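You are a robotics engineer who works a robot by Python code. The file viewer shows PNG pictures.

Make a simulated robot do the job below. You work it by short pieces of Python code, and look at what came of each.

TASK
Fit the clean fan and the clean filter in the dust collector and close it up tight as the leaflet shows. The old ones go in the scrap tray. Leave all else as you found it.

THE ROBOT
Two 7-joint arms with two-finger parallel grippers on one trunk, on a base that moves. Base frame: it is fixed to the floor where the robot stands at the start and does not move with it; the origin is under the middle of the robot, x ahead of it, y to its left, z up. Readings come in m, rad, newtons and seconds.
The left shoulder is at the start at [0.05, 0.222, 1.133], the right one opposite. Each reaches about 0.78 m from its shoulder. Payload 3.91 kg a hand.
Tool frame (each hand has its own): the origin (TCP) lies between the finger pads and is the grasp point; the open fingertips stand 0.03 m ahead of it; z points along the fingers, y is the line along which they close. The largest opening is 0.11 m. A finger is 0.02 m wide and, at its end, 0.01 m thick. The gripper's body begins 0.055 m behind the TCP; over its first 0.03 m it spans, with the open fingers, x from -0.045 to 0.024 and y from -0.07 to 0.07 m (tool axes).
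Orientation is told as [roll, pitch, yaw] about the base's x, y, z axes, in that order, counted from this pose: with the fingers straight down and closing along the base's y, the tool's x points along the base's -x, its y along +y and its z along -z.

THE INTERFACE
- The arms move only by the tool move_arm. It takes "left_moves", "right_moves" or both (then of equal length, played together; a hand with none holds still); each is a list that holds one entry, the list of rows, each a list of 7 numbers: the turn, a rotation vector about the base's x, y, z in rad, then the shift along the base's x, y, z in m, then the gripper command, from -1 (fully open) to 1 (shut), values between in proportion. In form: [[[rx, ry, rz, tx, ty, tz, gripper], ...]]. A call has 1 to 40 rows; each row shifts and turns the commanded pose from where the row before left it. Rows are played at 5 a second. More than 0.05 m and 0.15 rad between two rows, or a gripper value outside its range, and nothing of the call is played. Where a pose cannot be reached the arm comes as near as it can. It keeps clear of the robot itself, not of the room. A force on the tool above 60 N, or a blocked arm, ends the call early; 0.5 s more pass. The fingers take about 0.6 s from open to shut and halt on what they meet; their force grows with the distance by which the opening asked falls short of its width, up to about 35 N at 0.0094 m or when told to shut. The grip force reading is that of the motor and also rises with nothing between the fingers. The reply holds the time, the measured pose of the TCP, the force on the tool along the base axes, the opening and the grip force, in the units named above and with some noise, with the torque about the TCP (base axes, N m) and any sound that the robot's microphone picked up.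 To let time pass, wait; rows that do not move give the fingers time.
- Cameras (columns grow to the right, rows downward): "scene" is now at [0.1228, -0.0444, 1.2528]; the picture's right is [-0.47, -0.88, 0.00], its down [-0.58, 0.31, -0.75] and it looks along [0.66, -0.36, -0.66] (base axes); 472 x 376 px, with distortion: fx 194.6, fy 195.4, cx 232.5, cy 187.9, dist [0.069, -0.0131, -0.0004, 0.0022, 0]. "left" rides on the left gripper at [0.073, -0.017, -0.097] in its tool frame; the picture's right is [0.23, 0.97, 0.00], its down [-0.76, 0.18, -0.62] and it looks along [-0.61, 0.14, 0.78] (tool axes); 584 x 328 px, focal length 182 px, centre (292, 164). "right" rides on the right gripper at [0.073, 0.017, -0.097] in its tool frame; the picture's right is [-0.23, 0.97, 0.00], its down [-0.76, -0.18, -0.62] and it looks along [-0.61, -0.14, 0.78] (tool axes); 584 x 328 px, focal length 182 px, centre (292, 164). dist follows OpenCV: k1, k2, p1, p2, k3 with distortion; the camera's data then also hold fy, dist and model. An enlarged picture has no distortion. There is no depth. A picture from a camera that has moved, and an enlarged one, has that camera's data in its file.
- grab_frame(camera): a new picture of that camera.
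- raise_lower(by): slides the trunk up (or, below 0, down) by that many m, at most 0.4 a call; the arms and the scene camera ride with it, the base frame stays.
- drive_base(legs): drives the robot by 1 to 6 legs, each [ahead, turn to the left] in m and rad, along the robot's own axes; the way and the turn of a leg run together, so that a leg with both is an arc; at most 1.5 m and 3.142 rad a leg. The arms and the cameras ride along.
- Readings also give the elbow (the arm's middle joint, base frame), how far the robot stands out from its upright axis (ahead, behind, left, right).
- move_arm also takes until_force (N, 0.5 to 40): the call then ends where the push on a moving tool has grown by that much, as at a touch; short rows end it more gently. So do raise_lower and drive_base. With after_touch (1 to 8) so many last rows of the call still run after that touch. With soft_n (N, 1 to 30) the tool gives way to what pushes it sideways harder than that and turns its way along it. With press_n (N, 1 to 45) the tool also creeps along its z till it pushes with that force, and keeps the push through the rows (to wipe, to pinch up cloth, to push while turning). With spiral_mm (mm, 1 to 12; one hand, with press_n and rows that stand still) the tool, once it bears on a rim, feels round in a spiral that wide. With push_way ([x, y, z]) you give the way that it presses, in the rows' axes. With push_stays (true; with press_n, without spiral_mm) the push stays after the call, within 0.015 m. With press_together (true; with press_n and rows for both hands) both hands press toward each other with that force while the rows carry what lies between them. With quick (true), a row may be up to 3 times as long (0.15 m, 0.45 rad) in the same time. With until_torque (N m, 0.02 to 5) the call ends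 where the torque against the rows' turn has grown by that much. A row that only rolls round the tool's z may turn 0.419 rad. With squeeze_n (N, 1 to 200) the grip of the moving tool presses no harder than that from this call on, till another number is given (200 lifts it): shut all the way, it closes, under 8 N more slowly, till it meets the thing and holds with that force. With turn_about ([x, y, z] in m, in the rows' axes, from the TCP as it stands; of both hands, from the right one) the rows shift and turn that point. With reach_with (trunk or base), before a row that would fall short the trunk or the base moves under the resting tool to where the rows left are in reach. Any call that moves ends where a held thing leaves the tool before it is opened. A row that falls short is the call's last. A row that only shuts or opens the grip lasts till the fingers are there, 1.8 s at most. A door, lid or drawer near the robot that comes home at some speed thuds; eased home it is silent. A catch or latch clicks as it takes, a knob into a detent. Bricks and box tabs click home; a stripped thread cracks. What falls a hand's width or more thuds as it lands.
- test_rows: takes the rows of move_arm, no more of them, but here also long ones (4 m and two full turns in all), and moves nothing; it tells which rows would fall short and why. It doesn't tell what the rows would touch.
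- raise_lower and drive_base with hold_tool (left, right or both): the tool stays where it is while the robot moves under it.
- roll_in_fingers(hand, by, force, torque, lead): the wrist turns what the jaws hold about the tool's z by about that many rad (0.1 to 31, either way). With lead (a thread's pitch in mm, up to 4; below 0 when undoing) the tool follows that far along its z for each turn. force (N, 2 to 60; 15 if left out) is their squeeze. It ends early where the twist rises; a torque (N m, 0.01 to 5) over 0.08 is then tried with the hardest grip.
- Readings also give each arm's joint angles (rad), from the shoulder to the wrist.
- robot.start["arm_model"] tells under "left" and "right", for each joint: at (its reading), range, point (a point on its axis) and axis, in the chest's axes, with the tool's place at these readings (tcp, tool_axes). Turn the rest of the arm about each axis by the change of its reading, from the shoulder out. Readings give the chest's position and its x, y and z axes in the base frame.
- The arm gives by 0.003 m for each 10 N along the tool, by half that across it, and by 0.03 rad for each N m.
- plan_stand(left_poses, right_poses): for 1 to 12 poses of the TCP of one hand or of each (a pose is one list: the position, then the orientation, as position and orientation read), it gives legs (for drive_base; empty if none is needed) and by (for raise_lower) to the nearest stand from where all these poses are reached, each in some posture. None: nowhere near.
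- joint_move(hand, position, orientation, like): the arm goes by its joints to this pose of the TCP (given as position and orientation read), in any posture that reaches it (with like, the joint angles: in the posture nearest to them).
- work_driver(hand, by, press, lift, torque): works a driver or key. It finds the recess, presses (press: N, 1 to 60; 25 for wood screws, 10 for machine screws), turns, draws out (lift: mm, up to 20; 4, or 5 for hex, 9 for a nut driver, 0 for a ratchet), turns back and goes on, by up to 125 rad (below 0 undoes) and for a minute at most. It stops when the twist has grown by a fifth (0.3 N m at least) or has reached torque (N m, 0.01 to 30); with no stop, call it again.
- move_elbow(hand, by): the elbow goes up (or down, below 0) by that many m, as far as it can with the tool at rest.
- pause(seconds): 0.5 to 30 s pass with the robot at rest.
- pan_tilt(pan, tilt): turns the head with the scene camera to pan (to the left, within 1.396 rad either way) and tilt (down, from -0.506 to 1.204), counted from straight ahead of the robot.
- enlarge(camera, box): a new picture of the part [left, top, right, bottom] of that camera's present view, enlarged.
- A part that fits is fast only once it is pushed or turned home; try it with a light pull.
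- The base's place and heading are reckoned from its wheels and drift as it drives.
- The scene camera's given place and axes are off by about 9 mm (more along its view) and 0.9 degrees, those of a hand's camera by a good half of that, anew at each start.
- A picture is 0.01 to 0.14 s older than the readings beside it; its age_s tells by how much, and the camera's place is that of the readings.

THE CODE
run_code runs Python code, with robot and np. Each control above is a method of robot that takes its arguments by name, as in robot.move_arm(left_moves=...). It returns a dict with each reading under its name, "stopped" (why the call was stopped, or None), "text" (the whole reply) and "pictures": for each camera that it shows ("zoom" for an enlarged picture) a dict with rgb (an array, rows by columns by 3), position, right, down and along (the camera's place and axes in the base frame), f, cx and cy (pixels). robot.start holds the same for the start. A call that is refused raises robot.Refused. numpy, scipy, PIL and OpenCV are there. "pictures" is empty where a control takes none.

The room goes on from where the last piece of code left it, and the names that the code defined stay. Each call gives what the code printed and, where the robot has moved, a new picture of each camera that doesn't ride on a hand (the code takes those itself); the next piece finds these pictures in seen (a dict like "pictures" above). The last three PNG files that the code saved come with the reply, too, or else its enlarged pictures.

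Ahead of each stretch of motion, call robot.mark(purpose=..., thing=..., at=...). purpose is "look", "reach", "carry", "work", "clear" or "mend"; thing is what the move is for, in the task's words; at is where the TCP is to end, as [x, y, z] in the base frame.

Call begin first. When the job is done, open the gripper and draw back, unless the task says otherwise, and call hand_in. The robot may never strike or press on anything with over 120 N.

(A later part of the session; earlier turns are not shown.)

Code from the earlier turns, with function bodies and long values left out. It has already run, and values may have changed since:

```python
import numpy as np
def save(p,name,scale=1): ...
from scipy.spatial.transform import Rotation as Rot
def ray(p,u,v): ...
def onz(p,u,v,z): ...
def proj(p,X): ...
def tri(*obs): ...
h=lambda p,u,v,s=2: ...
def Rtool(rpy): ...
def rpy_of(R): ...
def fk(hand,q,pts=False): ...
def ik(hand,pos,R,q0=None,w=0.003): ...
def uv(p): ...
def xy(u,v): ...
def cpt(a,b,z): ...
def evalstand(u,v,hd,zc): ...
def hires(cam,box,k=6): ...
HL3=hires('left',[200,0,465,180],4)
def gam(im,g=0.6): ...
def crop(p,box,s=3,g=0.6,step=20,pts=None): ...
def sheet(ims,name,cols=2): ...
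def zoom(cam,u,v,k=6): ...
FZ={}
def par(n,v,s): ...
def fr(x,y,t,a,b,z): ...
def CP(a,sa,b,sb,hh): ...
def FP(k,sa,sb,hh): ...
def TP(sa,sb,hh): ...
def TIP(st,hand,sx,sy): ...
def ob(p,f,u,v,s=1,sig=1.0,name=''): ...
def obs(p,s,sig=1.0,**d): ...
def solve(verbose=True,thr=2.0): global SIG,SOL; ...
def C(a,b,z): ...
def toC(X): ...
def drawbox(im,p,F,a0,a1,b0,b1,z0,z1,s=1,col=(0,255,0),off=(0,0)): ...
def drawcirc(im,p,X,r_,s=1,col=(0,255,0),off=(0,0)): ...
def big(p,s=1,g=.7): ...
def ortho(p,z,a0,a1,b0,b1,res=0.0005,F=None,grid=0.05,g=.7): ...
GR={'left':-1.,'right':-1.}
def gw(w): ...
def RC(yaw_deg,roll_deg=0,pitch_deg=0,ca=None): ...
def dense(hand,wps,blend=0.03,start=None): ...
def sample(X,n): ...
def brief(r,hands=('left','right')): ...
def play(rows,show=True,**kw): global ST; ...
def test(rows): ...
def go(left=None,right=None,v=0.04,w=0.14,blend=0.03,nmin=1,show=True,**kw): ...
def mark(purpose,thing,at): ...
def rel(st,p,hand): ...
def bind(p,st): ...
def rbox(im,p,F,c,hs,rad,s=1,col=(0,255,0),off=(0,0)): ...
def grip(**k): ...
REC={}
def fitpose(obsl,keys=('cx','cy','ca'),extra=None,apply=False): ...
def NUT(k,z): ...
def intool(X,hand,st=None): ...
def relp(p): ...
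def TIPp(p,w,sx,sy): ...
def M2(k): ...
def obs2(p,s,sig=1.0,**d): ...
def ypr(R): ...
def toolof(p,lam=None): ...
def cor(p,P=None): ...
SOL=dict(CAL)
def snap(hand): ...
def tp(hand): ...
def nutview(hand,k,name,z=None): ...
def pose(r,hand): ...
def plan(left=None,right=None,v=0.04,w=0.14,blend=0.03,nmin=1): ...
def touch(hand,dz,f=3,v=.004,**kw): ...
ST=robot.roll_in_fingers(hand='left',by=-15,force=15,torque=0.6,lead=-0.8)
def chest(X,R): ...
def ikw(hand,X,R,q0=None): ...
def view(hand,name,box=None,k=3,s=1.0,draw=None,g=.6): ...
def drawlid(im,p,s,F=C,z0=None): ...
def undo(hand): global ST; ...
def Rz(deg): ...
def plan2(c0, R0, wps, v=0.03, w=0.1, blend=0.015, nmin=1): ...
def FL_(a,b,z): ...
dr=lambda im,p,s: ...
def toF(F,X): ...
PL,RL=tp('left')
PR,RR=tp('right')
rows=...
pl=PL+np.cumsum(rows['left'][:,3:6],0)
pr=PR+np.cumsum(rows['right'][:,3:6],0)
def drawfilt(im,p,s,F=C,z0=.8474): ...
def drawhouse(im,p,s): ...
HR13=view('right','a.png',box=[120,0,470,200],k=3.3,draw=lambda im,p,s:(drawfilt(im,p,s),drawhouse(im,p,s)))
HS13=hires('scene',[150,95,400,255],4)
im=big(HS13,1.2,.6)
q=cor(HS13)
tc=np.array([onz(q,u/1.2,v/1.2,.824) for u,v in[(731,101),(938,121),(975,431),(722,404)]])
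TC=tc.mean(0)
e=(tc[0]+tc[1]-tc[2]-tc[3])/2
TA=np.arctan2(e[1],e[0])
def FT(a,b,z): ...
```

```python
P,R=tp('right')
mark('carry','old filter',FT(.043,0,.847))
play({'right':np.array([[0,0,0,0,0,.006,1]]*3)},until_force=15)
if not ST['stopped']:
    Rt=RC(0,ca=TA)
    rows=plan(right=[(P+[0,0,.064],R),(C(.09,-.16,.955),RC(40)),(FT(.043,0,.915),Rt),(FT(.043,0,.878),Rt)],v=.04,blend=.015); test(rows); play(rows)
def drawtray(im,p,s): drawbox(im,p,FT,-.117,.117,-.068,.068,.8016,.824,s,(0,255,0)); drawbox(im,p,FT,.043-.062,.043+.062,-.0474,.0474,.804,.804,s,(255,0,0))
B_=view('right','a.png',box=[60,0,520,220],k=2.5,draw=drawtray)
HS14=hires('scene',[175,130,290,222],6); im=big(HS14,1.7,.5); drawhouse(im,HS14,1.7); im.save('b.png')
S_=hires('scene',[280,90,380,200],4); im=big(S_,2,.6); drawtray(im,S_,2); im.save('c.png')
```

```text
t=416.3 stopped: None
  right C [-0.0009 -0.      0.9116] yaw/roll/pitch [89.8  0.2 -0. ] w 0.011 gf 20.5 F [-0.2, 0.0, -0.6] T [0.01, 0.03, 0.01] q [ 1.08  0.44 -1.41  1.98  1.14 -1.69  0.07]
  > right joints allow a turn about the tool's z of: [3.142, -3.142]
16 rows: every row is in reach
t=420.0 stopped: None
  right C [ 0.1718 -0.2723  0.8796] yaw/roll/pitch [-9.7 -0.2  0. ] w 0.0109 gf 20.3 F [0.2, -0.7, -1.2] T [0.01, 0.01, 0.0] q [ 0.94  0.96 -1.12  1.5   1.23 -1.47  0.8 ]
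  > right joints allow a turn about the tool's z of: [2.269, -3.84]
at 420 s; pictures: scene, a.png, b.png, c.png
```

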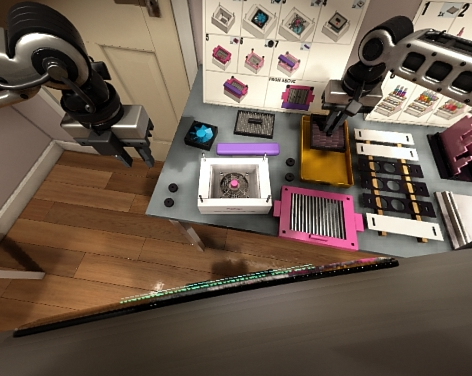

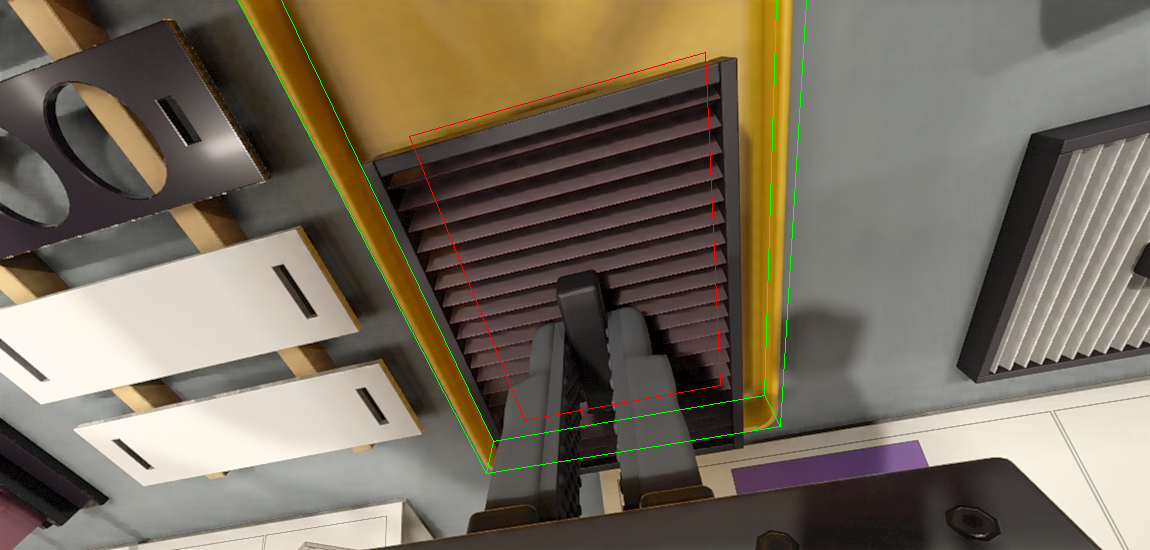

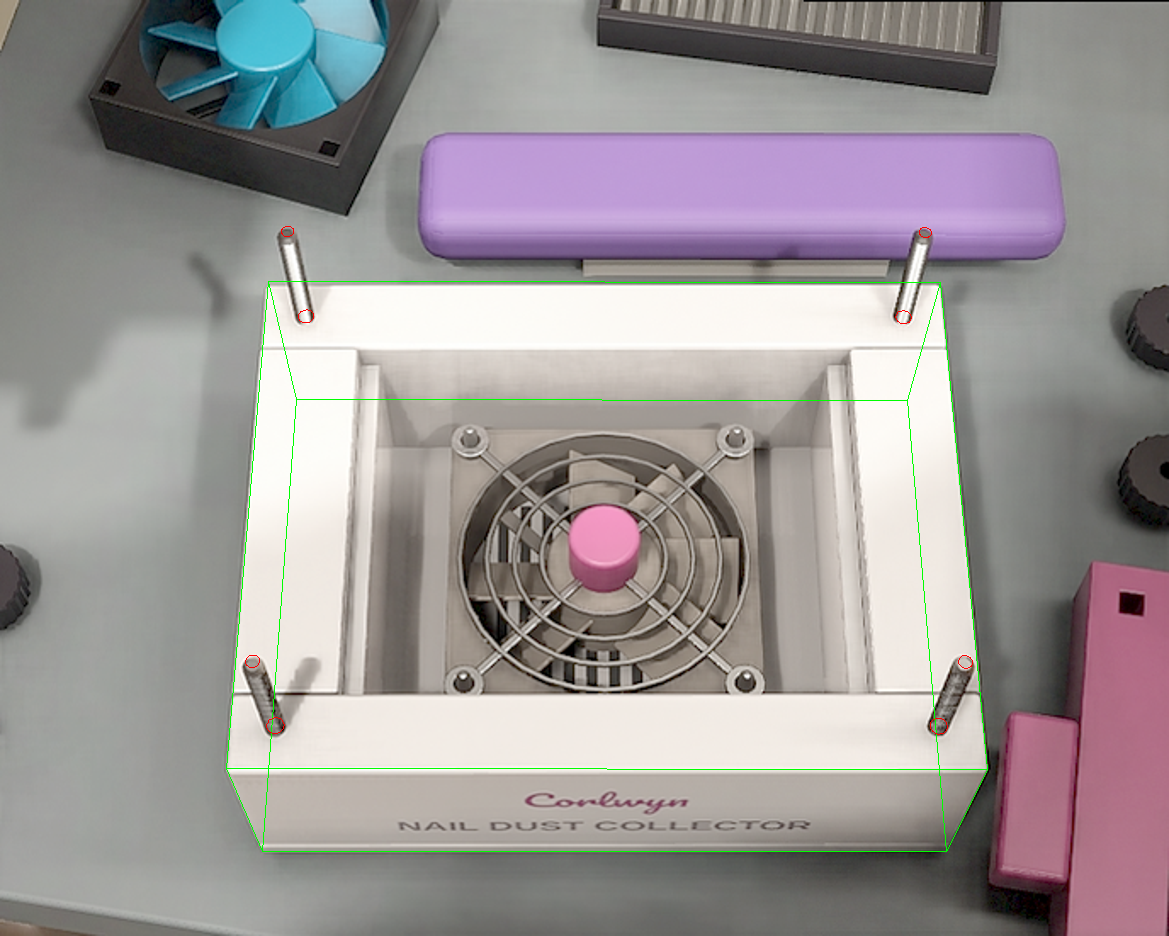

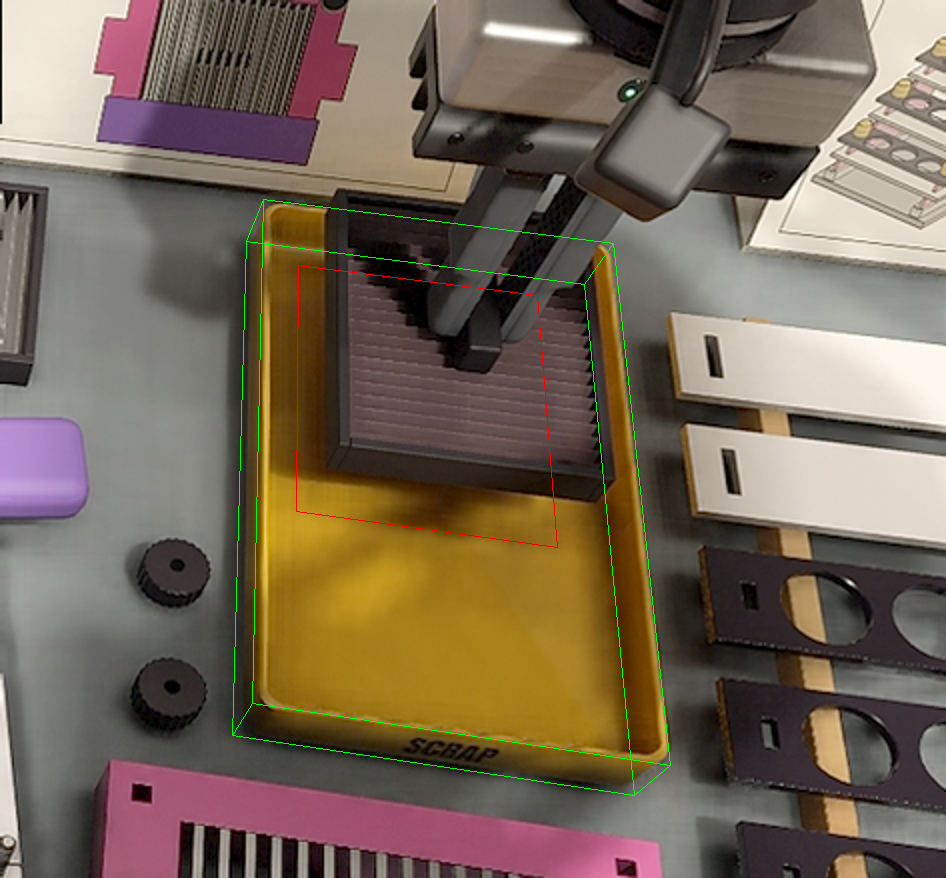

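```python
mark('carry','old filter',FT(.043,0,.847))
play({'right':np.array([[0,0,0,0,0,-.012,1]]*2+[[0,0,0,0,0,-.004,1]]*4)},until_force=4)
q=cor(HS14); s=1.7
for z in(.83,.835,.84): print(z,[toC(onz(q,u/s,v/s,z)) for u,v in[(470,430),(736,431),(464,675),(746,675)]])
for z in(.83,.832): print('eyes',z,[toC(onz(q,u/s,v/s,z)) for u,v in[(470,440),(736,441),(464,683),(746,684)]])
for z in(.845,.848,.851): print('knob',z,toC(onz(q,604/s,535/s,z)),toC(onz(q,639/s,535/s,z)))
print('cavity top',[toC(onz(q,u/s,v/s,.8594)) for u,v in[(359,349),(849,349),(341,693),(873,693)]])
for z in(.85,.853):print('ledge',[toC(onz(q,u/s,v/s,z)) for u,v in[(379,365),(828,365),(363,690),(848,690)]])
for z in(.805,.808): print('floor',toC(onz(q,400/s,447/s,z)))
print('fan top',[toC(onz(q,u/s,v/s,.8305)) for u,v in[(453,429),(753,430),(445,690),(763,690)]])
```

```text
t=422.0 stopped: stopped in row 5 (right hand): the force on the tool changed by as much as was asked; the commanded pose now lies on the row's line, as far along as the tool got
  right C [ 0.1712 -0.2719  0.8495] yaw/roll/pitch [-9.7 -0.2  0.2] w 0.0109 gf 20.8 F [-0.2, -0.6, 0.6] T [0.06, 0.07, -0.03] q [ 0.9   0.94 -1.13  1.46  1.2  -1.42  0.79]
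  > right joints allow a turn about the tool's z of: [2.269, -3.84]
  > stopped in row 5 (right hand): the force on the tool changed by as much as was asked; the commanded pose now lies on the row's line, as far along as the tool got
0.83 [array([0.0407, 0.0359, 0.83  ]), array([ 0.0405, -0.0353,  0.83  ]), array([-0.031 ,  0.0355,  0.83  ]), array([-0.0309, -0.0354,  0.83  ])]
0.835 [array([0.0377, 0.0355, 0.835 ]), array([ 0.0375, -0.0349,  0.835 ]), array([-0.0332,  0.0352,  0.835 ]), array([-0.0332, -0.035 ,  0.835 ])]
0.84 [array([0.0347, 0.0352, 0.84  ]), array([ 0.0345, -0.0344,  0.84  ]), array([-0.0355,  0.0349,  0.84  ]), array([-0.0354, -0.0345,  0.84  ])]
eyes 0.83 [array([0.0376, 0.0358, 0.83  ]), array([ 0.0374, -0.0352,  0.83  ]), array([-0.0332,  0.0355,  0.83  ]), array([-0.0334, -0.0353,  0.83  ])]
eyes 0.832 [array([0.0364, 0.0356, 0.832 ]), array([ 0.0362, -0.035 ,  0.832 ]), array([-0.0341,  0.0353,  0.832 ]), array([-0.0343, -0.0352,  0.832 ])]
knob 0.845 [0.0009 0.0003 0.845 ] [ 0.0009 -0.0085  0.845 ]
knob 0.848 [-0.0007  0.0004  0.848 ] [-0.0007 -0.0084  0.848 ]
knob 0.851 [-0.0023  0.0004  0.851 ] [-0.0023 -0.0083  0.851 ]
cavity top [array([0.0471, 0.063 , 0.8594]), array([ 0.0473, -0.0624,  0.8594]), array([-0.0488,  0.0623,  0.8594]), array([-0.0486, -0.0624,  0.8594])]
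ledge [array([0.0483, 0.0587, 0.85  ]), array([ 0.0485, -0.0582,  0.85  ]), array([-0.0439,  0.0583,  0.85  ]), array([-0.0438, -0.0579,  0.85  ])]
ledge [array([0.0464, 0.0584, 0.853 ]), array([ 0.0466, -0.0577,  0.853 ]), array([-0.0452,  0.058 ,  0.853 ]), array([-0.0451, -0.0575,  0.853 ])]
floor [0.0502 0.057  0.805 ]
floor [0.0484 0.0567 0.808 ]
fan top [array([0.0407, 0.0404, 0.8305]), array([ 0.0405, -0.0398,  0.8305]), array([-0.0353,  0.0401,  0.8305]), array([-0.0353, -0.0395,  0.8305])]
at 422 s; pictures: scene
```

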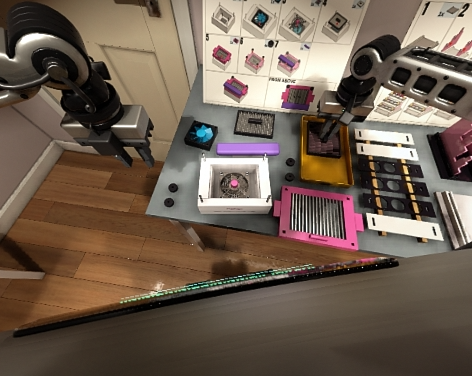

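```python
mark('clear','old filter',tp('right')[0]+[0,0,.06])
grip(right=gw(.028),show=False)
PR,RR=tp('right')
mark('reach','fan guard',C(0,0,.9))
go(left=[(C(0,.03,.955),RC(128),gw(.034)),(C(0,0,.93),RC(120)),(C(0,0,.9),RC(120))],right=[(PR+[0,0,.05],RR),(C(.08,-.24,.95),RC(0),gw(.088))],v=.04,blend=.015)
def drawguard(im,p,s,F=C,z0=.8315):
    for sa in(1,-1):
        for sb in(1,-1): drawcirc(im,p,F(sa*.035,sb*.035,z0+.002),.0045,s,(255,0,0))
    drawcirc(im,p,F(0,0,z0+.0158),.0088,s,(0,255,255))
HL15=view('left','a.png',box=[150,0,440,200],k=4,draw=lambda im,p,s:(drawguard(im,p,s),drawhouse(im,p,s)))
S_=hires('scene',[280,90,380,200],4); big(S_,2,.6).save('c.png')
```

```text
t=424.9 stopped: None
  left C [ 0.0003 -0.0003  0.8996] yaw/roll/pitch [119.7  -0.1  -0.2] w 0.0346 gf 0.1 F [-0.2, -0.5, -0.4] T [0.03, -0.02, -0.01] q [ 1.24  0.13 -1.62  1.73 -1.91  1.52  0.4 ]
  right C [ 0.0802 -0.2395  0.9518] yaw/roll/pitch [-0.1 -0.  -0.2] w 0.0876 gf 0.0 F [0.0, 0.4, -0.1] T [-0.04, 0.02, -0.01] q [ 0.93  1.15 -1.04  2.02  1.32 -1.62  0.96]
  > left joints allow a turn about the tool's z of: [3.316, -2.967]
  > right joints allow a turn about the tool's z of: [2.094, -3.84]
at 425 s; pictures: scene, a.png, c.png
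```

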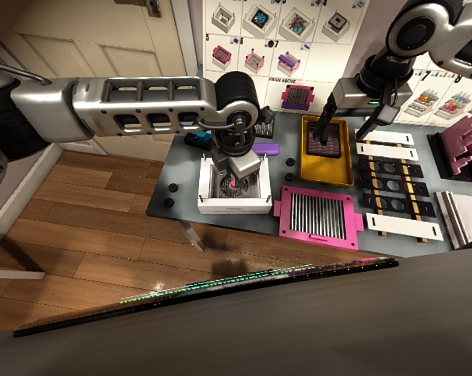

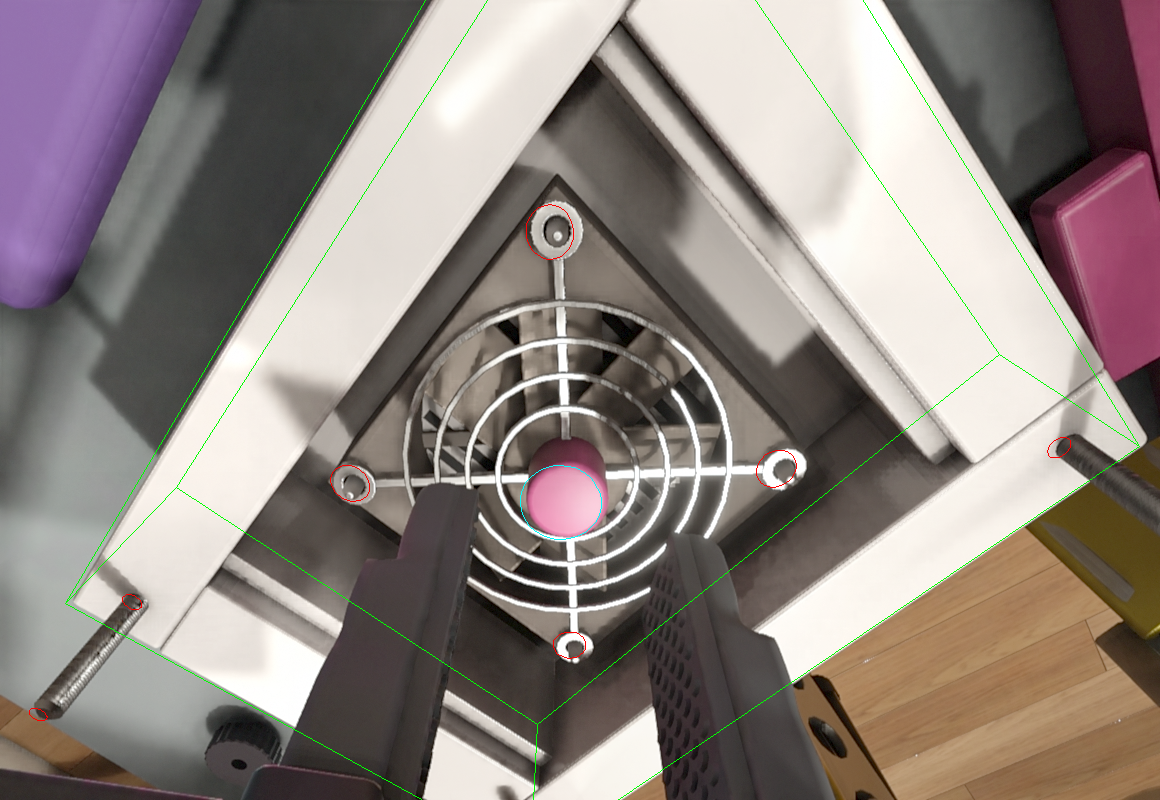

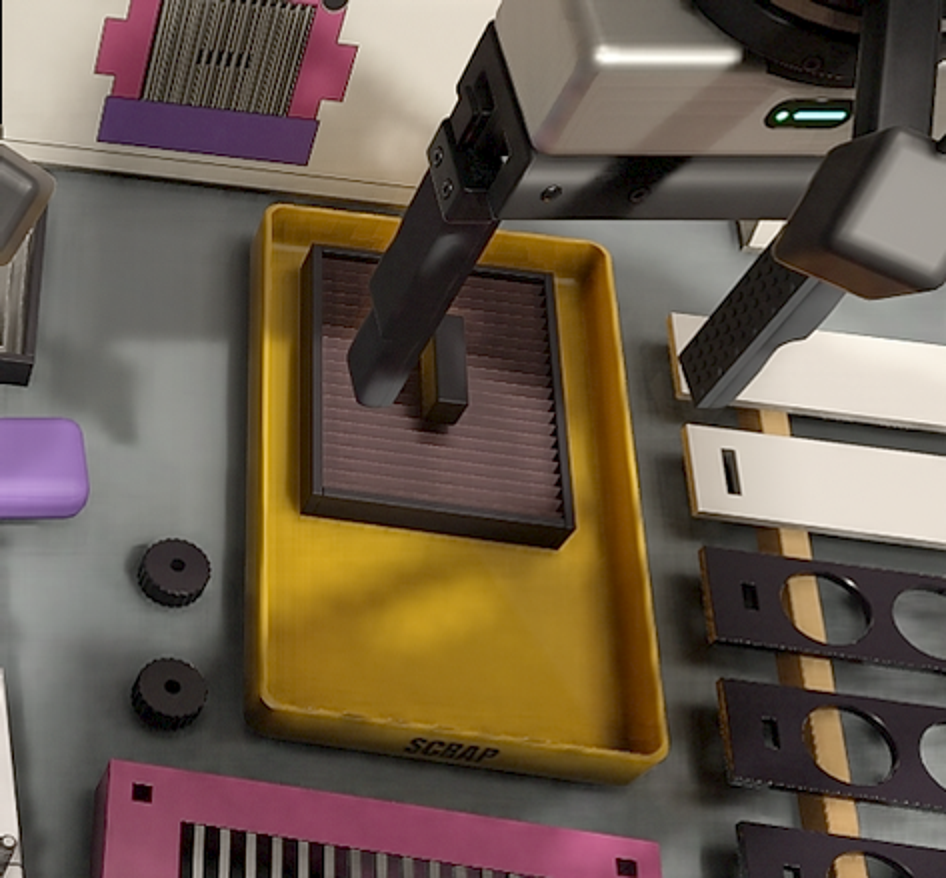

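```python
q=cor(HL15); E=np.array([onz(q,u,v,.8335) for u,v in[(556,231),(354,484),(784,469),(574,646)]]); print([toC(e) for e in E]); G=E.mean(0); print(toC(G),toC(onz(q,565,501,.8473)))
tgt=np.r_[G[:2],.869]
mark('reach','fan guard',tgt)
go(left=[(tgt,RC(120),gw(.03))],v=.014)
grip(left=1,squeeze_n=15)
HLguard=view('left','a.png',box=[150,0,440,200],k=4); REC['guard_in']=ST
mark('work','fan guard',tgt+[0,0,.02])
play({'left':np.array([[0,0,0,0,0,.005,1]]*4)},until_force=10)
HLguard2=view('left','b.png',box=[150,0,440,200],k=4); REC['guard_up']=ST
```

```text
[array([ 0.0343, -0.036 ,  0.8335]), array([0.0343, 0.0344, 0.8335]), array([-0.0363, -0.0362,  0.8335]), array([-0.0361,  0.0344,  0.8335])]
[-0.0009 -0.0008  0.8335] [-0.0002 -0.0011  0.8473]
t=426.3 stopped: None
  left C [0.0012 0.0001 0.8694] yaw/roll/pitch [120.5  -0.1   0.4] w 0.0297 gf 0.1 F [-0.8, -1.0, 0.5] T [0.0, 0.01, 0.04] q [ 1.2   0.13 -1.66  1.67 -1.95  1.48  0.38]
  > left joints allow a turn about the tool's z of: [3.491, -3.142]
t=427.4 stopped: None
  left C [0.0011 0.0001 0.8694] yaw/roll/pitch [120.5  -0.2   0.4] w 0.0167 gf 13.5 F [-0.4, 0.0, -0.2] T [0.01, -0.01, 0.02] q [ 1.2   0.13 -1.66  1.67 -1.95  1.48  0.38]
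  > left_mean force: [-0.16, -0.04, -0.14]
  > right_mean force: [0.0, 0.03, 0.03]
  > left joints allow a turn about the tool's z of: [3.491, -3.142]
t=428.6 stopped: None
  left C [0.0011 0.0011 0.8897] yaw/roll/pitch [120.4  -0.1   0.2] w 0.0166 gf 12.8 F [0.2, 0.2, 0.4] T [-0.01, 0.03, -0.02] q [ 1.23  0.13 -1.63  1.71 -1.92  1.51  0.4 ]
  > left joints allow a turn about the tool's z of: [3.316, -2.967]
at 429 s; pictures: scene, a.png, b.png
```

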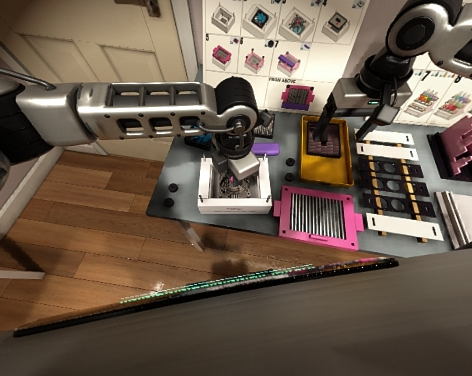

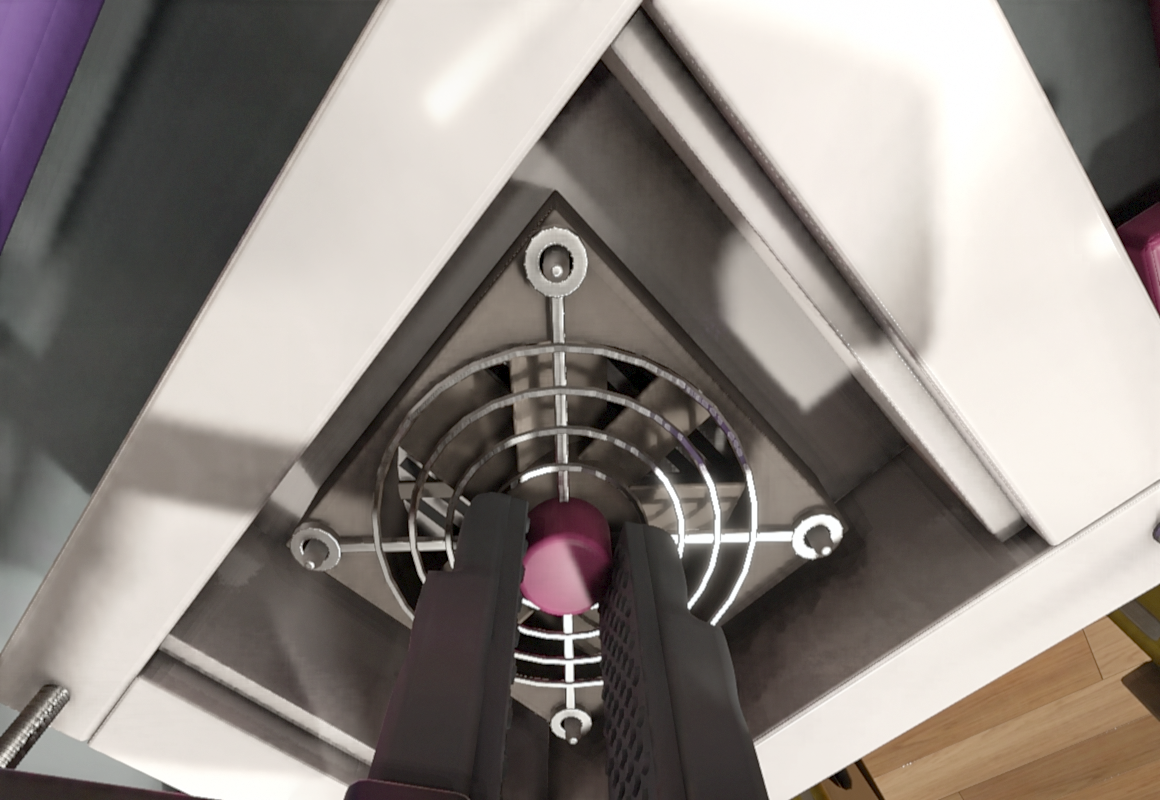

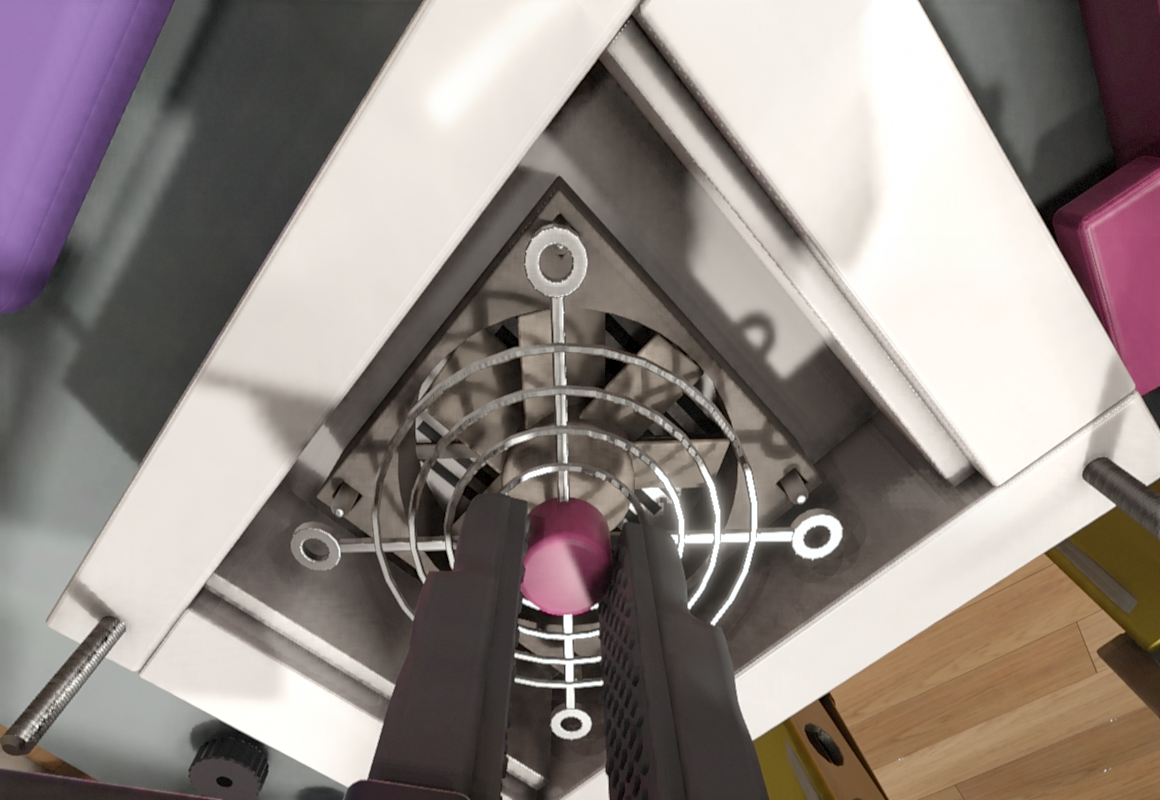

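```python
P,R=tp('left')
mark('carry','fan guard',C(.08,.148,.84))
go(left=[(np.r_[P[:2],.952],R),(C(.08,.148,.948),R),(C(.08,.148,.851),R)],v=.04,blend=.02)
touch('left',.015,3)
REC['guard_down']=ST
A_=view('left','a.png',box=[150,0,440,200],k=4)
```

```text
t=431.0 stopped: None
  left C [0.0807 0.1485 0.8491] yaw/roll/pitch [120.2   0.3   0.2] w 0.0166 gf 12.9 F [0.4, 0.4, 0.0] T [-0.04, 0.02, 0.01] q [ 1.19  0.45 -1.6   1.54 -1.91  1.38 -0.07]
  > left joints allow a turn about the tool's z of: [2.967, -3.665]
t=432.6 stopped: stopped in row 4 (left hand): the force on the tool changed by as much as was asked; the commanded pose now lies on the row's line, as far along as the tool got
  left C [0.0809 0.1467 0.8373] yaw/roll/pitch [120.2   0.3   0.2] w 0.0166 gf 12.9 F [0.5, -1.0, 0.0] T [0.0, 0.02, 0.0] q [ 1.17  0.44 -1.61  1.51 -1.93  1.35 -0.07]
  > left joints allow a turn about the tool's z of: [2.967, -3.665]
  > stopped in row 4 (left hand): the force on the tool changed by as much as was asked; the commanded pose now lies on the row's line, as far along as the tool got
at 433 s; pictures: scene, a.png
```

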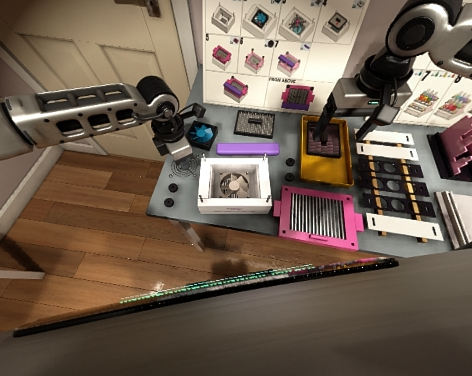

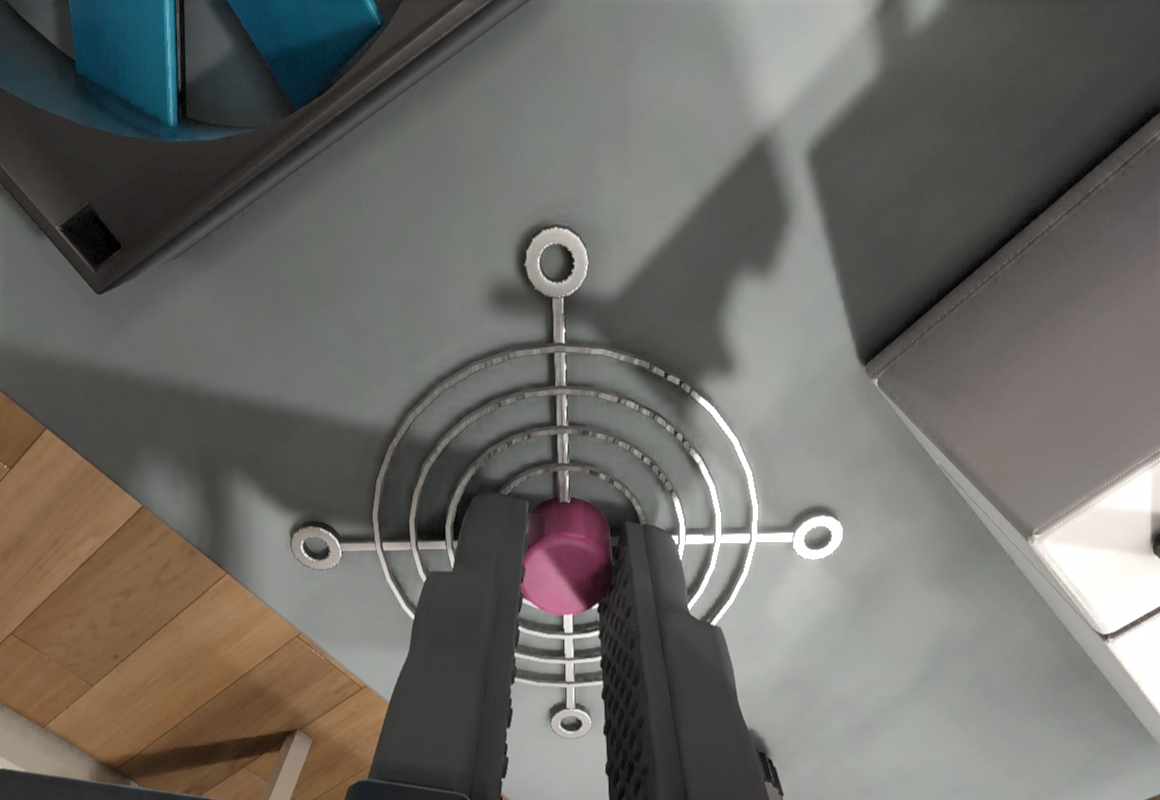

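```python
def ontoolx(p,u,v,x):
    o,d=ray(cor(p),u,v); t,R=toolof(p); o=R.T@(o-t); d=R.T@d; return o+d*(x-o[0])/d[0]
for x in(.0095,.011):
    print(x,[ontoolx(HLguard,u,v,x) for u,v in[(528,500),(466,510),(452,570),(428,572),(412,625),(372,778)]])
    print(x,[ontoolx(HR13,u,v,x) for u,v in[(649,403),(700,412),(714,458),(738,460),(760,515),(790,630)]])
z=FZ['scene',0]; q=cor(z); t,R=toolof(HL3)
for u,v in[(325,343),(283,335),(270,252),(256,250),(240,140),(233,70),(222,66)]:
    o,d=ray(q,u/1.2,v/1.2); o=R.T@(o-t); d=R.T@d; print(o+d*(.0095-o[0])/d[0])
HS16=hires('scene',[175,130,290,222],6); big(HS16,1.7,.5).save('b.png')
```

```text
0.0095 [array([ 0.0095, -0.0091,  0.0308]), array([ 0.0095, -0.0196,  0.0222]), array([ 0.0095, -0.0195,  0.0028]), array([ 0.0095, -0.0229,  0.001 ]), array([ 0.0095, -0.023 , -0.0124]), array([ 0.0095, -0.0226, -0.0398])]
0.0095 [array([0.0095, 0.017 , 0.0305]), array([0.0095, 0.0271, 0.0216]), array([0.0095, 0.0266, 0.0029]), array([0.0095, 0.0306, 0.0007]), array([ 0.0095,  0.0305, -0.0165]), array([ 0.0095,  0.0284, -0.0414])]
0.011 [array([ 0.011 , -0.0092,  0.0278]), array([ 0.011 , -0.0195,  0.0195]), array([ 0.011 , -0.0194,  0.0005]), array([ 0.011 , -0.0227, -0.0013]), array([ 0.011 , -0.0228, -0.0144]), array([ 0.011 , -0.0224, -0.041 ])]
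0.011 [array([0.011 , 0.0169, 0.0276]), array([0.011 , 0.0268, 0.0189]), array([0.011 , 0.0263, 0.0006]), array([ 0.011 ,  0.0302, -0.0016]), array([ 0.011 ,  0.0301, -0.0183]), array([ 0.011 ,  0.028 , -0.0427])]
[0.0095 0.0558 0.0298]
[0.0095 0.066  0.0259]
[0.0095 0.0669 0.0018]
[0.0095 0.07   0.0009]
[ 0.0095  0.0706 -0.0266]
[ 0.0095  0.0703 -0.0419]
[ 0.0095  0.0724 -0.043 ]
at 433 s; pictures: b.png
```

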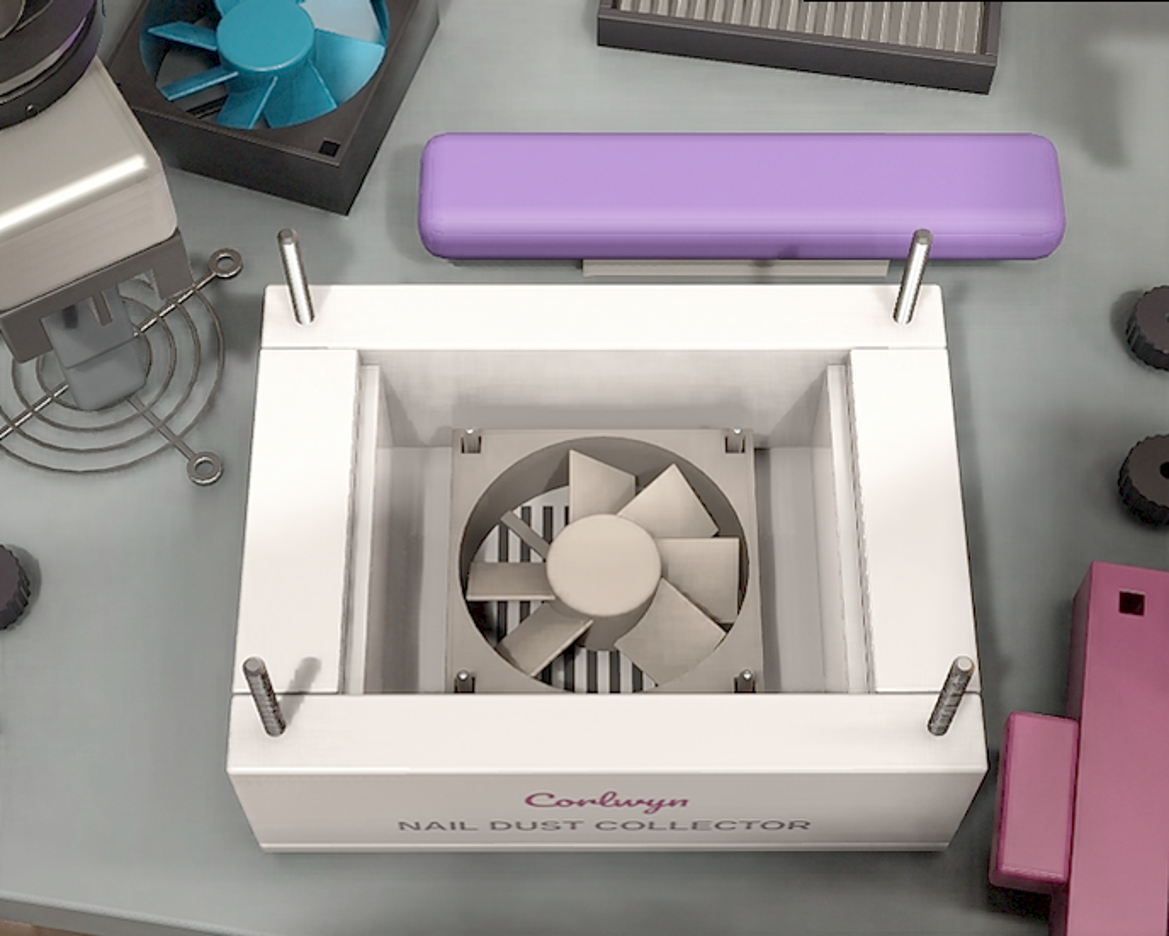

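```python
def FF(a,b,z): return fr(SOL['fx'],SOL['fyy'],SOL['fth'],a,b,z)
mark('clear','fan guard',tp('left')[0]+[0,0,.05])
grip(left=gw(.03),show=False)
PL,RL=tp('left')
mark('reach','old fan (right) and clean fan (left)',C(0,0,.905))
Rf=RC(180,ca=SOL['fth'])
rows=plan(left=[(PL+[0,0,.06],RL),(FF(-.03,.01,.91),RC(155),gw(.09)),(FF(0,0,.9),Rf,gw(.094)),(FF(0,0,.885),Rf)],right=[(C(0,-.02,.95),RC(0),gw(.087)),(C(0,0,.93),RC(0)),(C(0,0,.903),RC(0))],v=.035,blend=.015); test(rows); play(rows)
def drawfan(im,p,s,F=C,z0=.807):
    drawbox(im,p,F,-.0398,.0398,-.0398,.0398,z0,z0+.0243,s,(255,255,0))
    for sa in(1,-1):
        for sb in(1,-1): drawbox(im,p,F,sa*.0352-.0022,sa*.0352+.0022,sb*.0352-.0022,sb*.0352+.0022,z0+.0243,z0+.0243,s,(255,0,0))
HR17=view('right','a.png',k=4,draw=lambda im,p,s:(drawfan(im,p,s),drawhouse(im,p,s)))
HL17=view('left','b.png',k=4,draw=lambda im,p,s:drawfan(im,p,s,FF,.8016))
```

```text
10 rows: every row is in reach
t=435.6 stopped: None
  left C [0.1832 0.1024 0.8855] yaw/roll/pitch [161.2  -0.3  -0.1] w 0.0937 gf 0.0 F [-0.3, -1.0, -0.5] T [-0.04, -0.03, 0.01] q [ 1.27  0.09 -1.48  0.94 -1.85  1.44  0.37]
  right C [-0.0019  0.0028  0.9029] yaw/roll/pitch [-0.1 -0.1 -0.1] w 0.0876 gf 0.0 F [0.1, 0.1, 0.3] T [0.01, 0.01, 0.02] q [ 1.04  0.43 -1.4   1.97  1.1  -1.7   1.63]
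  > left joints allow a turn about the tool's z of: [3.316, -2.618]
  > right joints allow a turn about the tool's z of: [1.571, -4.712]
at 436 s; pictures: scene, a.png, b.png
```

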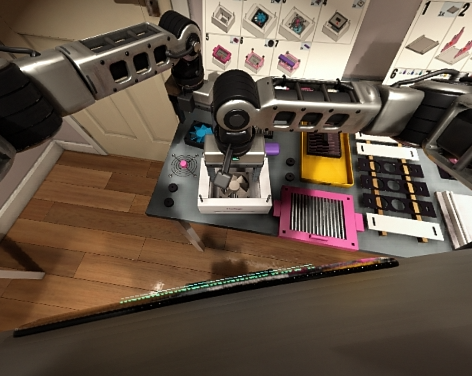

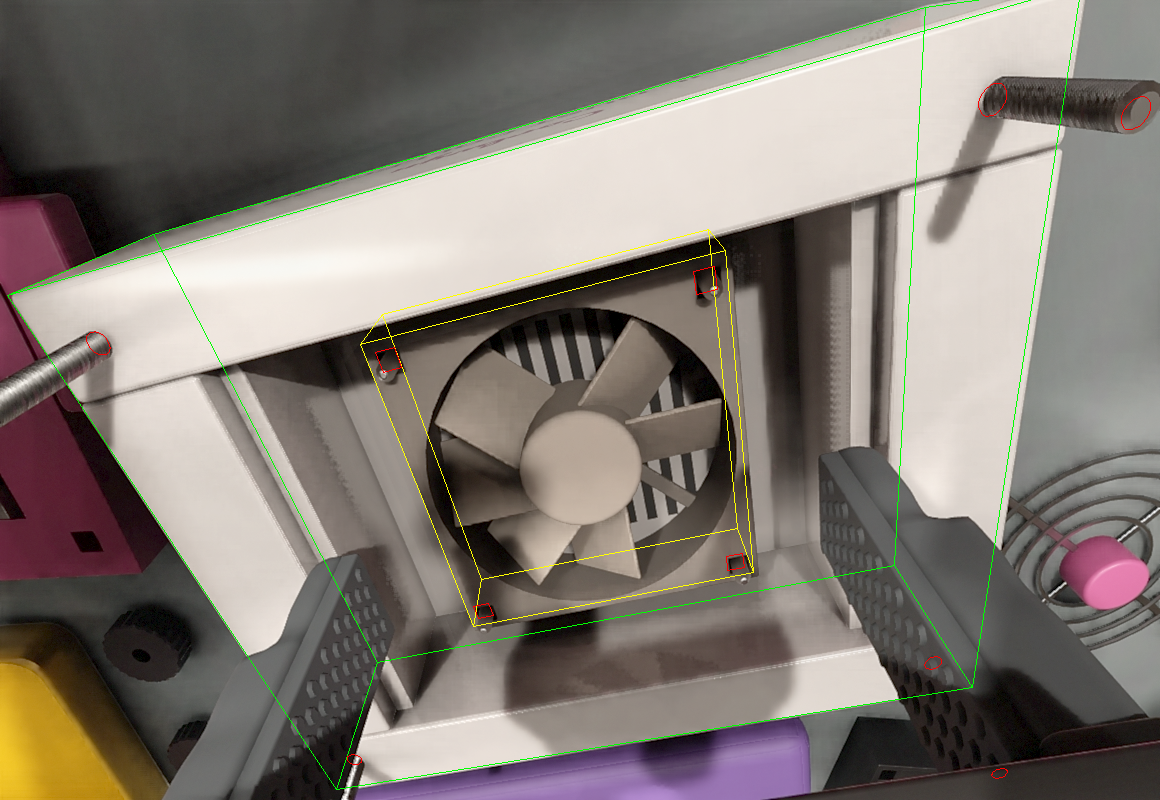

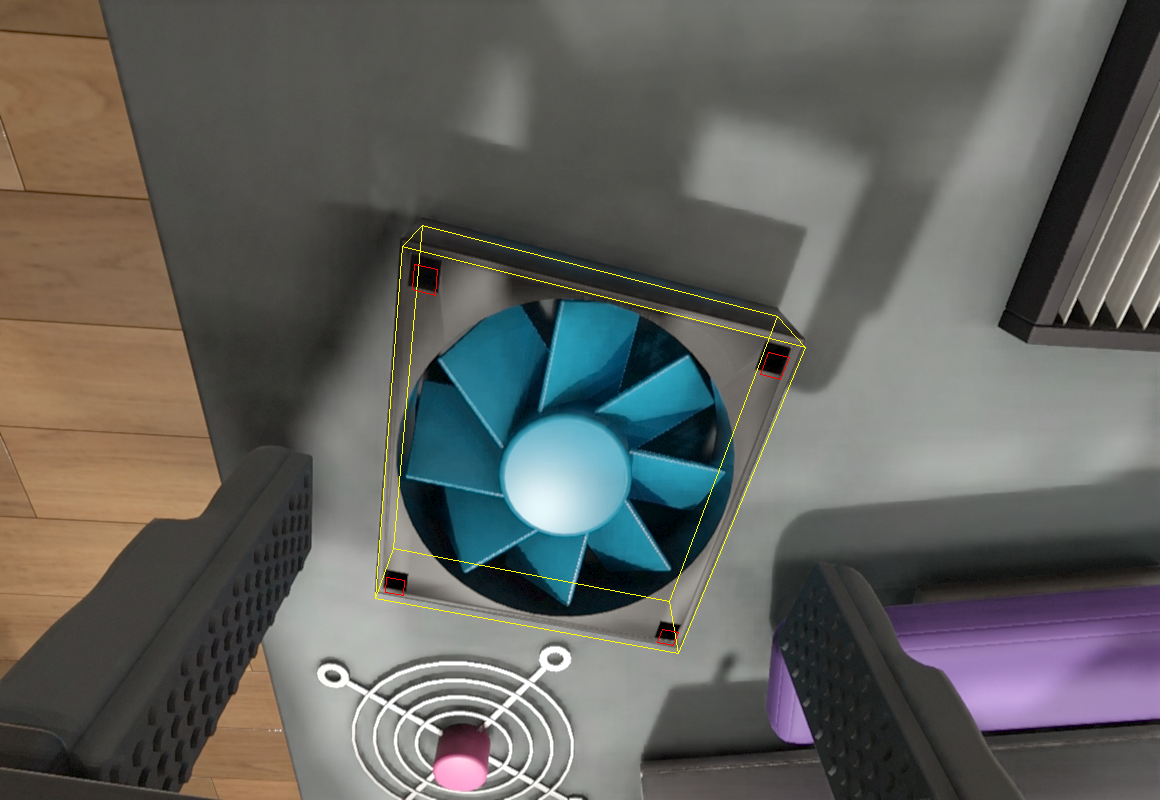

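```python
def sqfit(E):
    c=E.mean(0); d=(E-c)[:,:2]; ang=np.angle(np.sum((d[:,0]+1j*d[:,1])**4))/4-np.pi/4
    return c,ang,np.linalg.norm(d,axis=1).mean()/np.sqrt(2)
def near(ang,ref): return ref+(ang-ref+np.pi/4)%(np.pi/2)-np.pi/4
E=np.array([onz(cor(HL17),u,v,.8259) for u,v in[(425,274),(775,361),(396,581),(668,631)]]); cF,aF,sF=sqfit(E); aF=near(aF,SOL['fth']); print(toC(cF),aF,SOL['fth'],sF)
E=np.array([onz(cor(HR17),u,v,.8395) for u,v in[(383,373),(714,290),(483,629),(744,580)]]); cO,aO,sO=sqfit(E); aO=near(aO,SOL['ca']); print(toC(cO),aO,SOL['ca'],sO)
mark('reach','old fan (right) and clean fan (left)',np.r_[cO[:2],.852])
go(left=[(np.r_[cF[:2],.8455],RC(180,ca=aF),gw(.09))],right=[(np.r_[cO[:2],.89],RC(0)),(np.r_[cO[:2],.852],RC(0))],v=.012,blend=.005,until_force=8)
print(toC(tp('right')[0]),toC(tp('left')[0]))
```

```text
[0.185  0.101  0.8259] -0.4580569214527574 -0.4584044791389356 0.03488129218550265
[0.0003 0.0005 0.8395] -0.1305569123227368 -0.13163096458190846 0.035325993352634956
t=438.0 stopped: None
  left C [0.1836 0.1024 0.8464] yaw/roll/pitch [161.2   0.4  -0. ] w 0.0908 gf 0.0 F [-0.3, -0.1, 0.3] T [0.02, -0.03, -0.03] q [ 1.21  0.04 -1.51  0.82 -1.87  1.36  0.32]
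  right C [ 0.0027 -0.0026  0.8527] yaw/roll/pitch [-0.1 -0.1 -0.1] w 0.0876 gf 0.0 F [0.2, -0.2, 2.5] T [-0.09, 0.01, -0.01] q [ 0.97  0.44 -1.47  1.89  1.   -1.58  1.57]
  > left joints allow a turn about the tool's z of: [3.316, -2.793]
  > right joints allow a turn about the tool's z of: [1.92, -4.712]
[ 0.0024 -0.0031  0.8532] [0.1839 0.1013 0.8461]
at 438 s; pictures: scene
```

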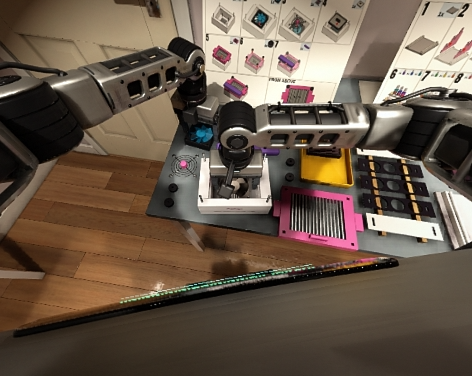

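```python
CMD={'right':[C(.0022,-.0023,.852),RC(0)],'left':list(pose(ST,'left'))}
def resetcmd(hand): CMD[hand]=list(pose(ST,hand))
def play(rows,show=True,learn=0.25,**kw):
    global ST
    n=len(next(iter(rows.values())))
    for i in range(0,n,40):
        ST=robot.move_arm(**{hd+'_moves':[np.array(r_)[i:i+40].tolist()] for hd,r_ in rows.items()},**kw)
        if ST['stopped']: break
    for hd,r_ in rows.items():
        r_=np.array(r_); GR[hd]=float(r_[-1][6]); p,R=CMD[hd]; pm,Rm=pose(ST,hd)
        path=np.r_[[p],p+np.cumsum(r_[:,3:6],0)]; Rs=[R]
        for k in r_: Rs.append(Rot.from_rotvec(k[:3]).as_matrix()@Rs[-1])
        if ST['stopped']:
            u=np.linspace(0,len(r_),50*len(r_)+1); D=np.stack([np.interp(u,np.arange(len(path)),path[:,j]) for j in range(3)],1); j=np.argmin(np.linalg.norm(D-pm,axis=1)); CMD[hd]=[D[j],Rs[int(round(u[j]))]]
        else:
            CMD[hd]=[path[-1],Rs[-1]]
            if np.abs(r_[:,:6]).sum()>0.02 and np.linalg.norm(ST[hd+'_contact_force'])<2.5:
                CMD[hd]=[path[-1]+learn*(pm-path[-1]),Rot.from_rotvec(learn*Rot.from_matrix(Rm@Rs[-1].T).as_rotvec()).as_matrix()@Rs[-1]]
        if any(k in kw for k in('press_n','soft_n','spiral_mm')): resetcmd(hd)
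    if show:
        brief(ST,list(rows))
        for hd in rows: print('   meas-cmd',hd,((pose(ST,hd)[0]-CMD[hd][0])*1000).round(1))
    return ST
def cp(hand):
    t,R=tp(hand); pm,Rm=pose(ST,hand); return CMD[hand][0]+(t-pm),R@Rm.T@CMD[hand][1]
def plan(left=None,right=None,v=0.04,w=0.14,blend=0.03,nmin=1):
    D={hd:dense(hd,wp,blend,start=cp(hd)) for hd,wp in (('left',left),('right',right)) if wp}
    for n in range(nmin,200):
        rows={hd:sample(X,n) for hd,X in D.items()}
        if all(np.linalg.norm(r_[:,:3],axis=1).max()<=w and np.linalg.norm(r_[:,3:6],axis=1).max()<=v for r_ in rows.values()): return rows
mark('mend','old fan, recentre the fingers',np.r_[cO[:2],.853])
go(right=[(np.r_[cO[:2],.853],RC(0))])
HR18=view('right','a.png',k=4,draw=lambda im,p,s:(drawfan(im,p,s),drawhouse(im,p,s)))
```

```text
t=438.5 stopped: None
  right C [ 0.0023 -0.0003  0.8531] yaw/roll/pitch [-0.  -0.3 -0.1] w 0.0874 gf 0.1 F [0.7, -5.3, 0.7] T [-0.05, -0.01, 0.04] q [ 0.97  0.43 -1.47  1.88  1.   -1.59  1.58]
  > right joints allow a turn about the tool's z of: [1.92, -4.712]
   meas-cmd right [ 1.6 -1.6  0.6]
at 439 s; pictures: scene, a.png
```

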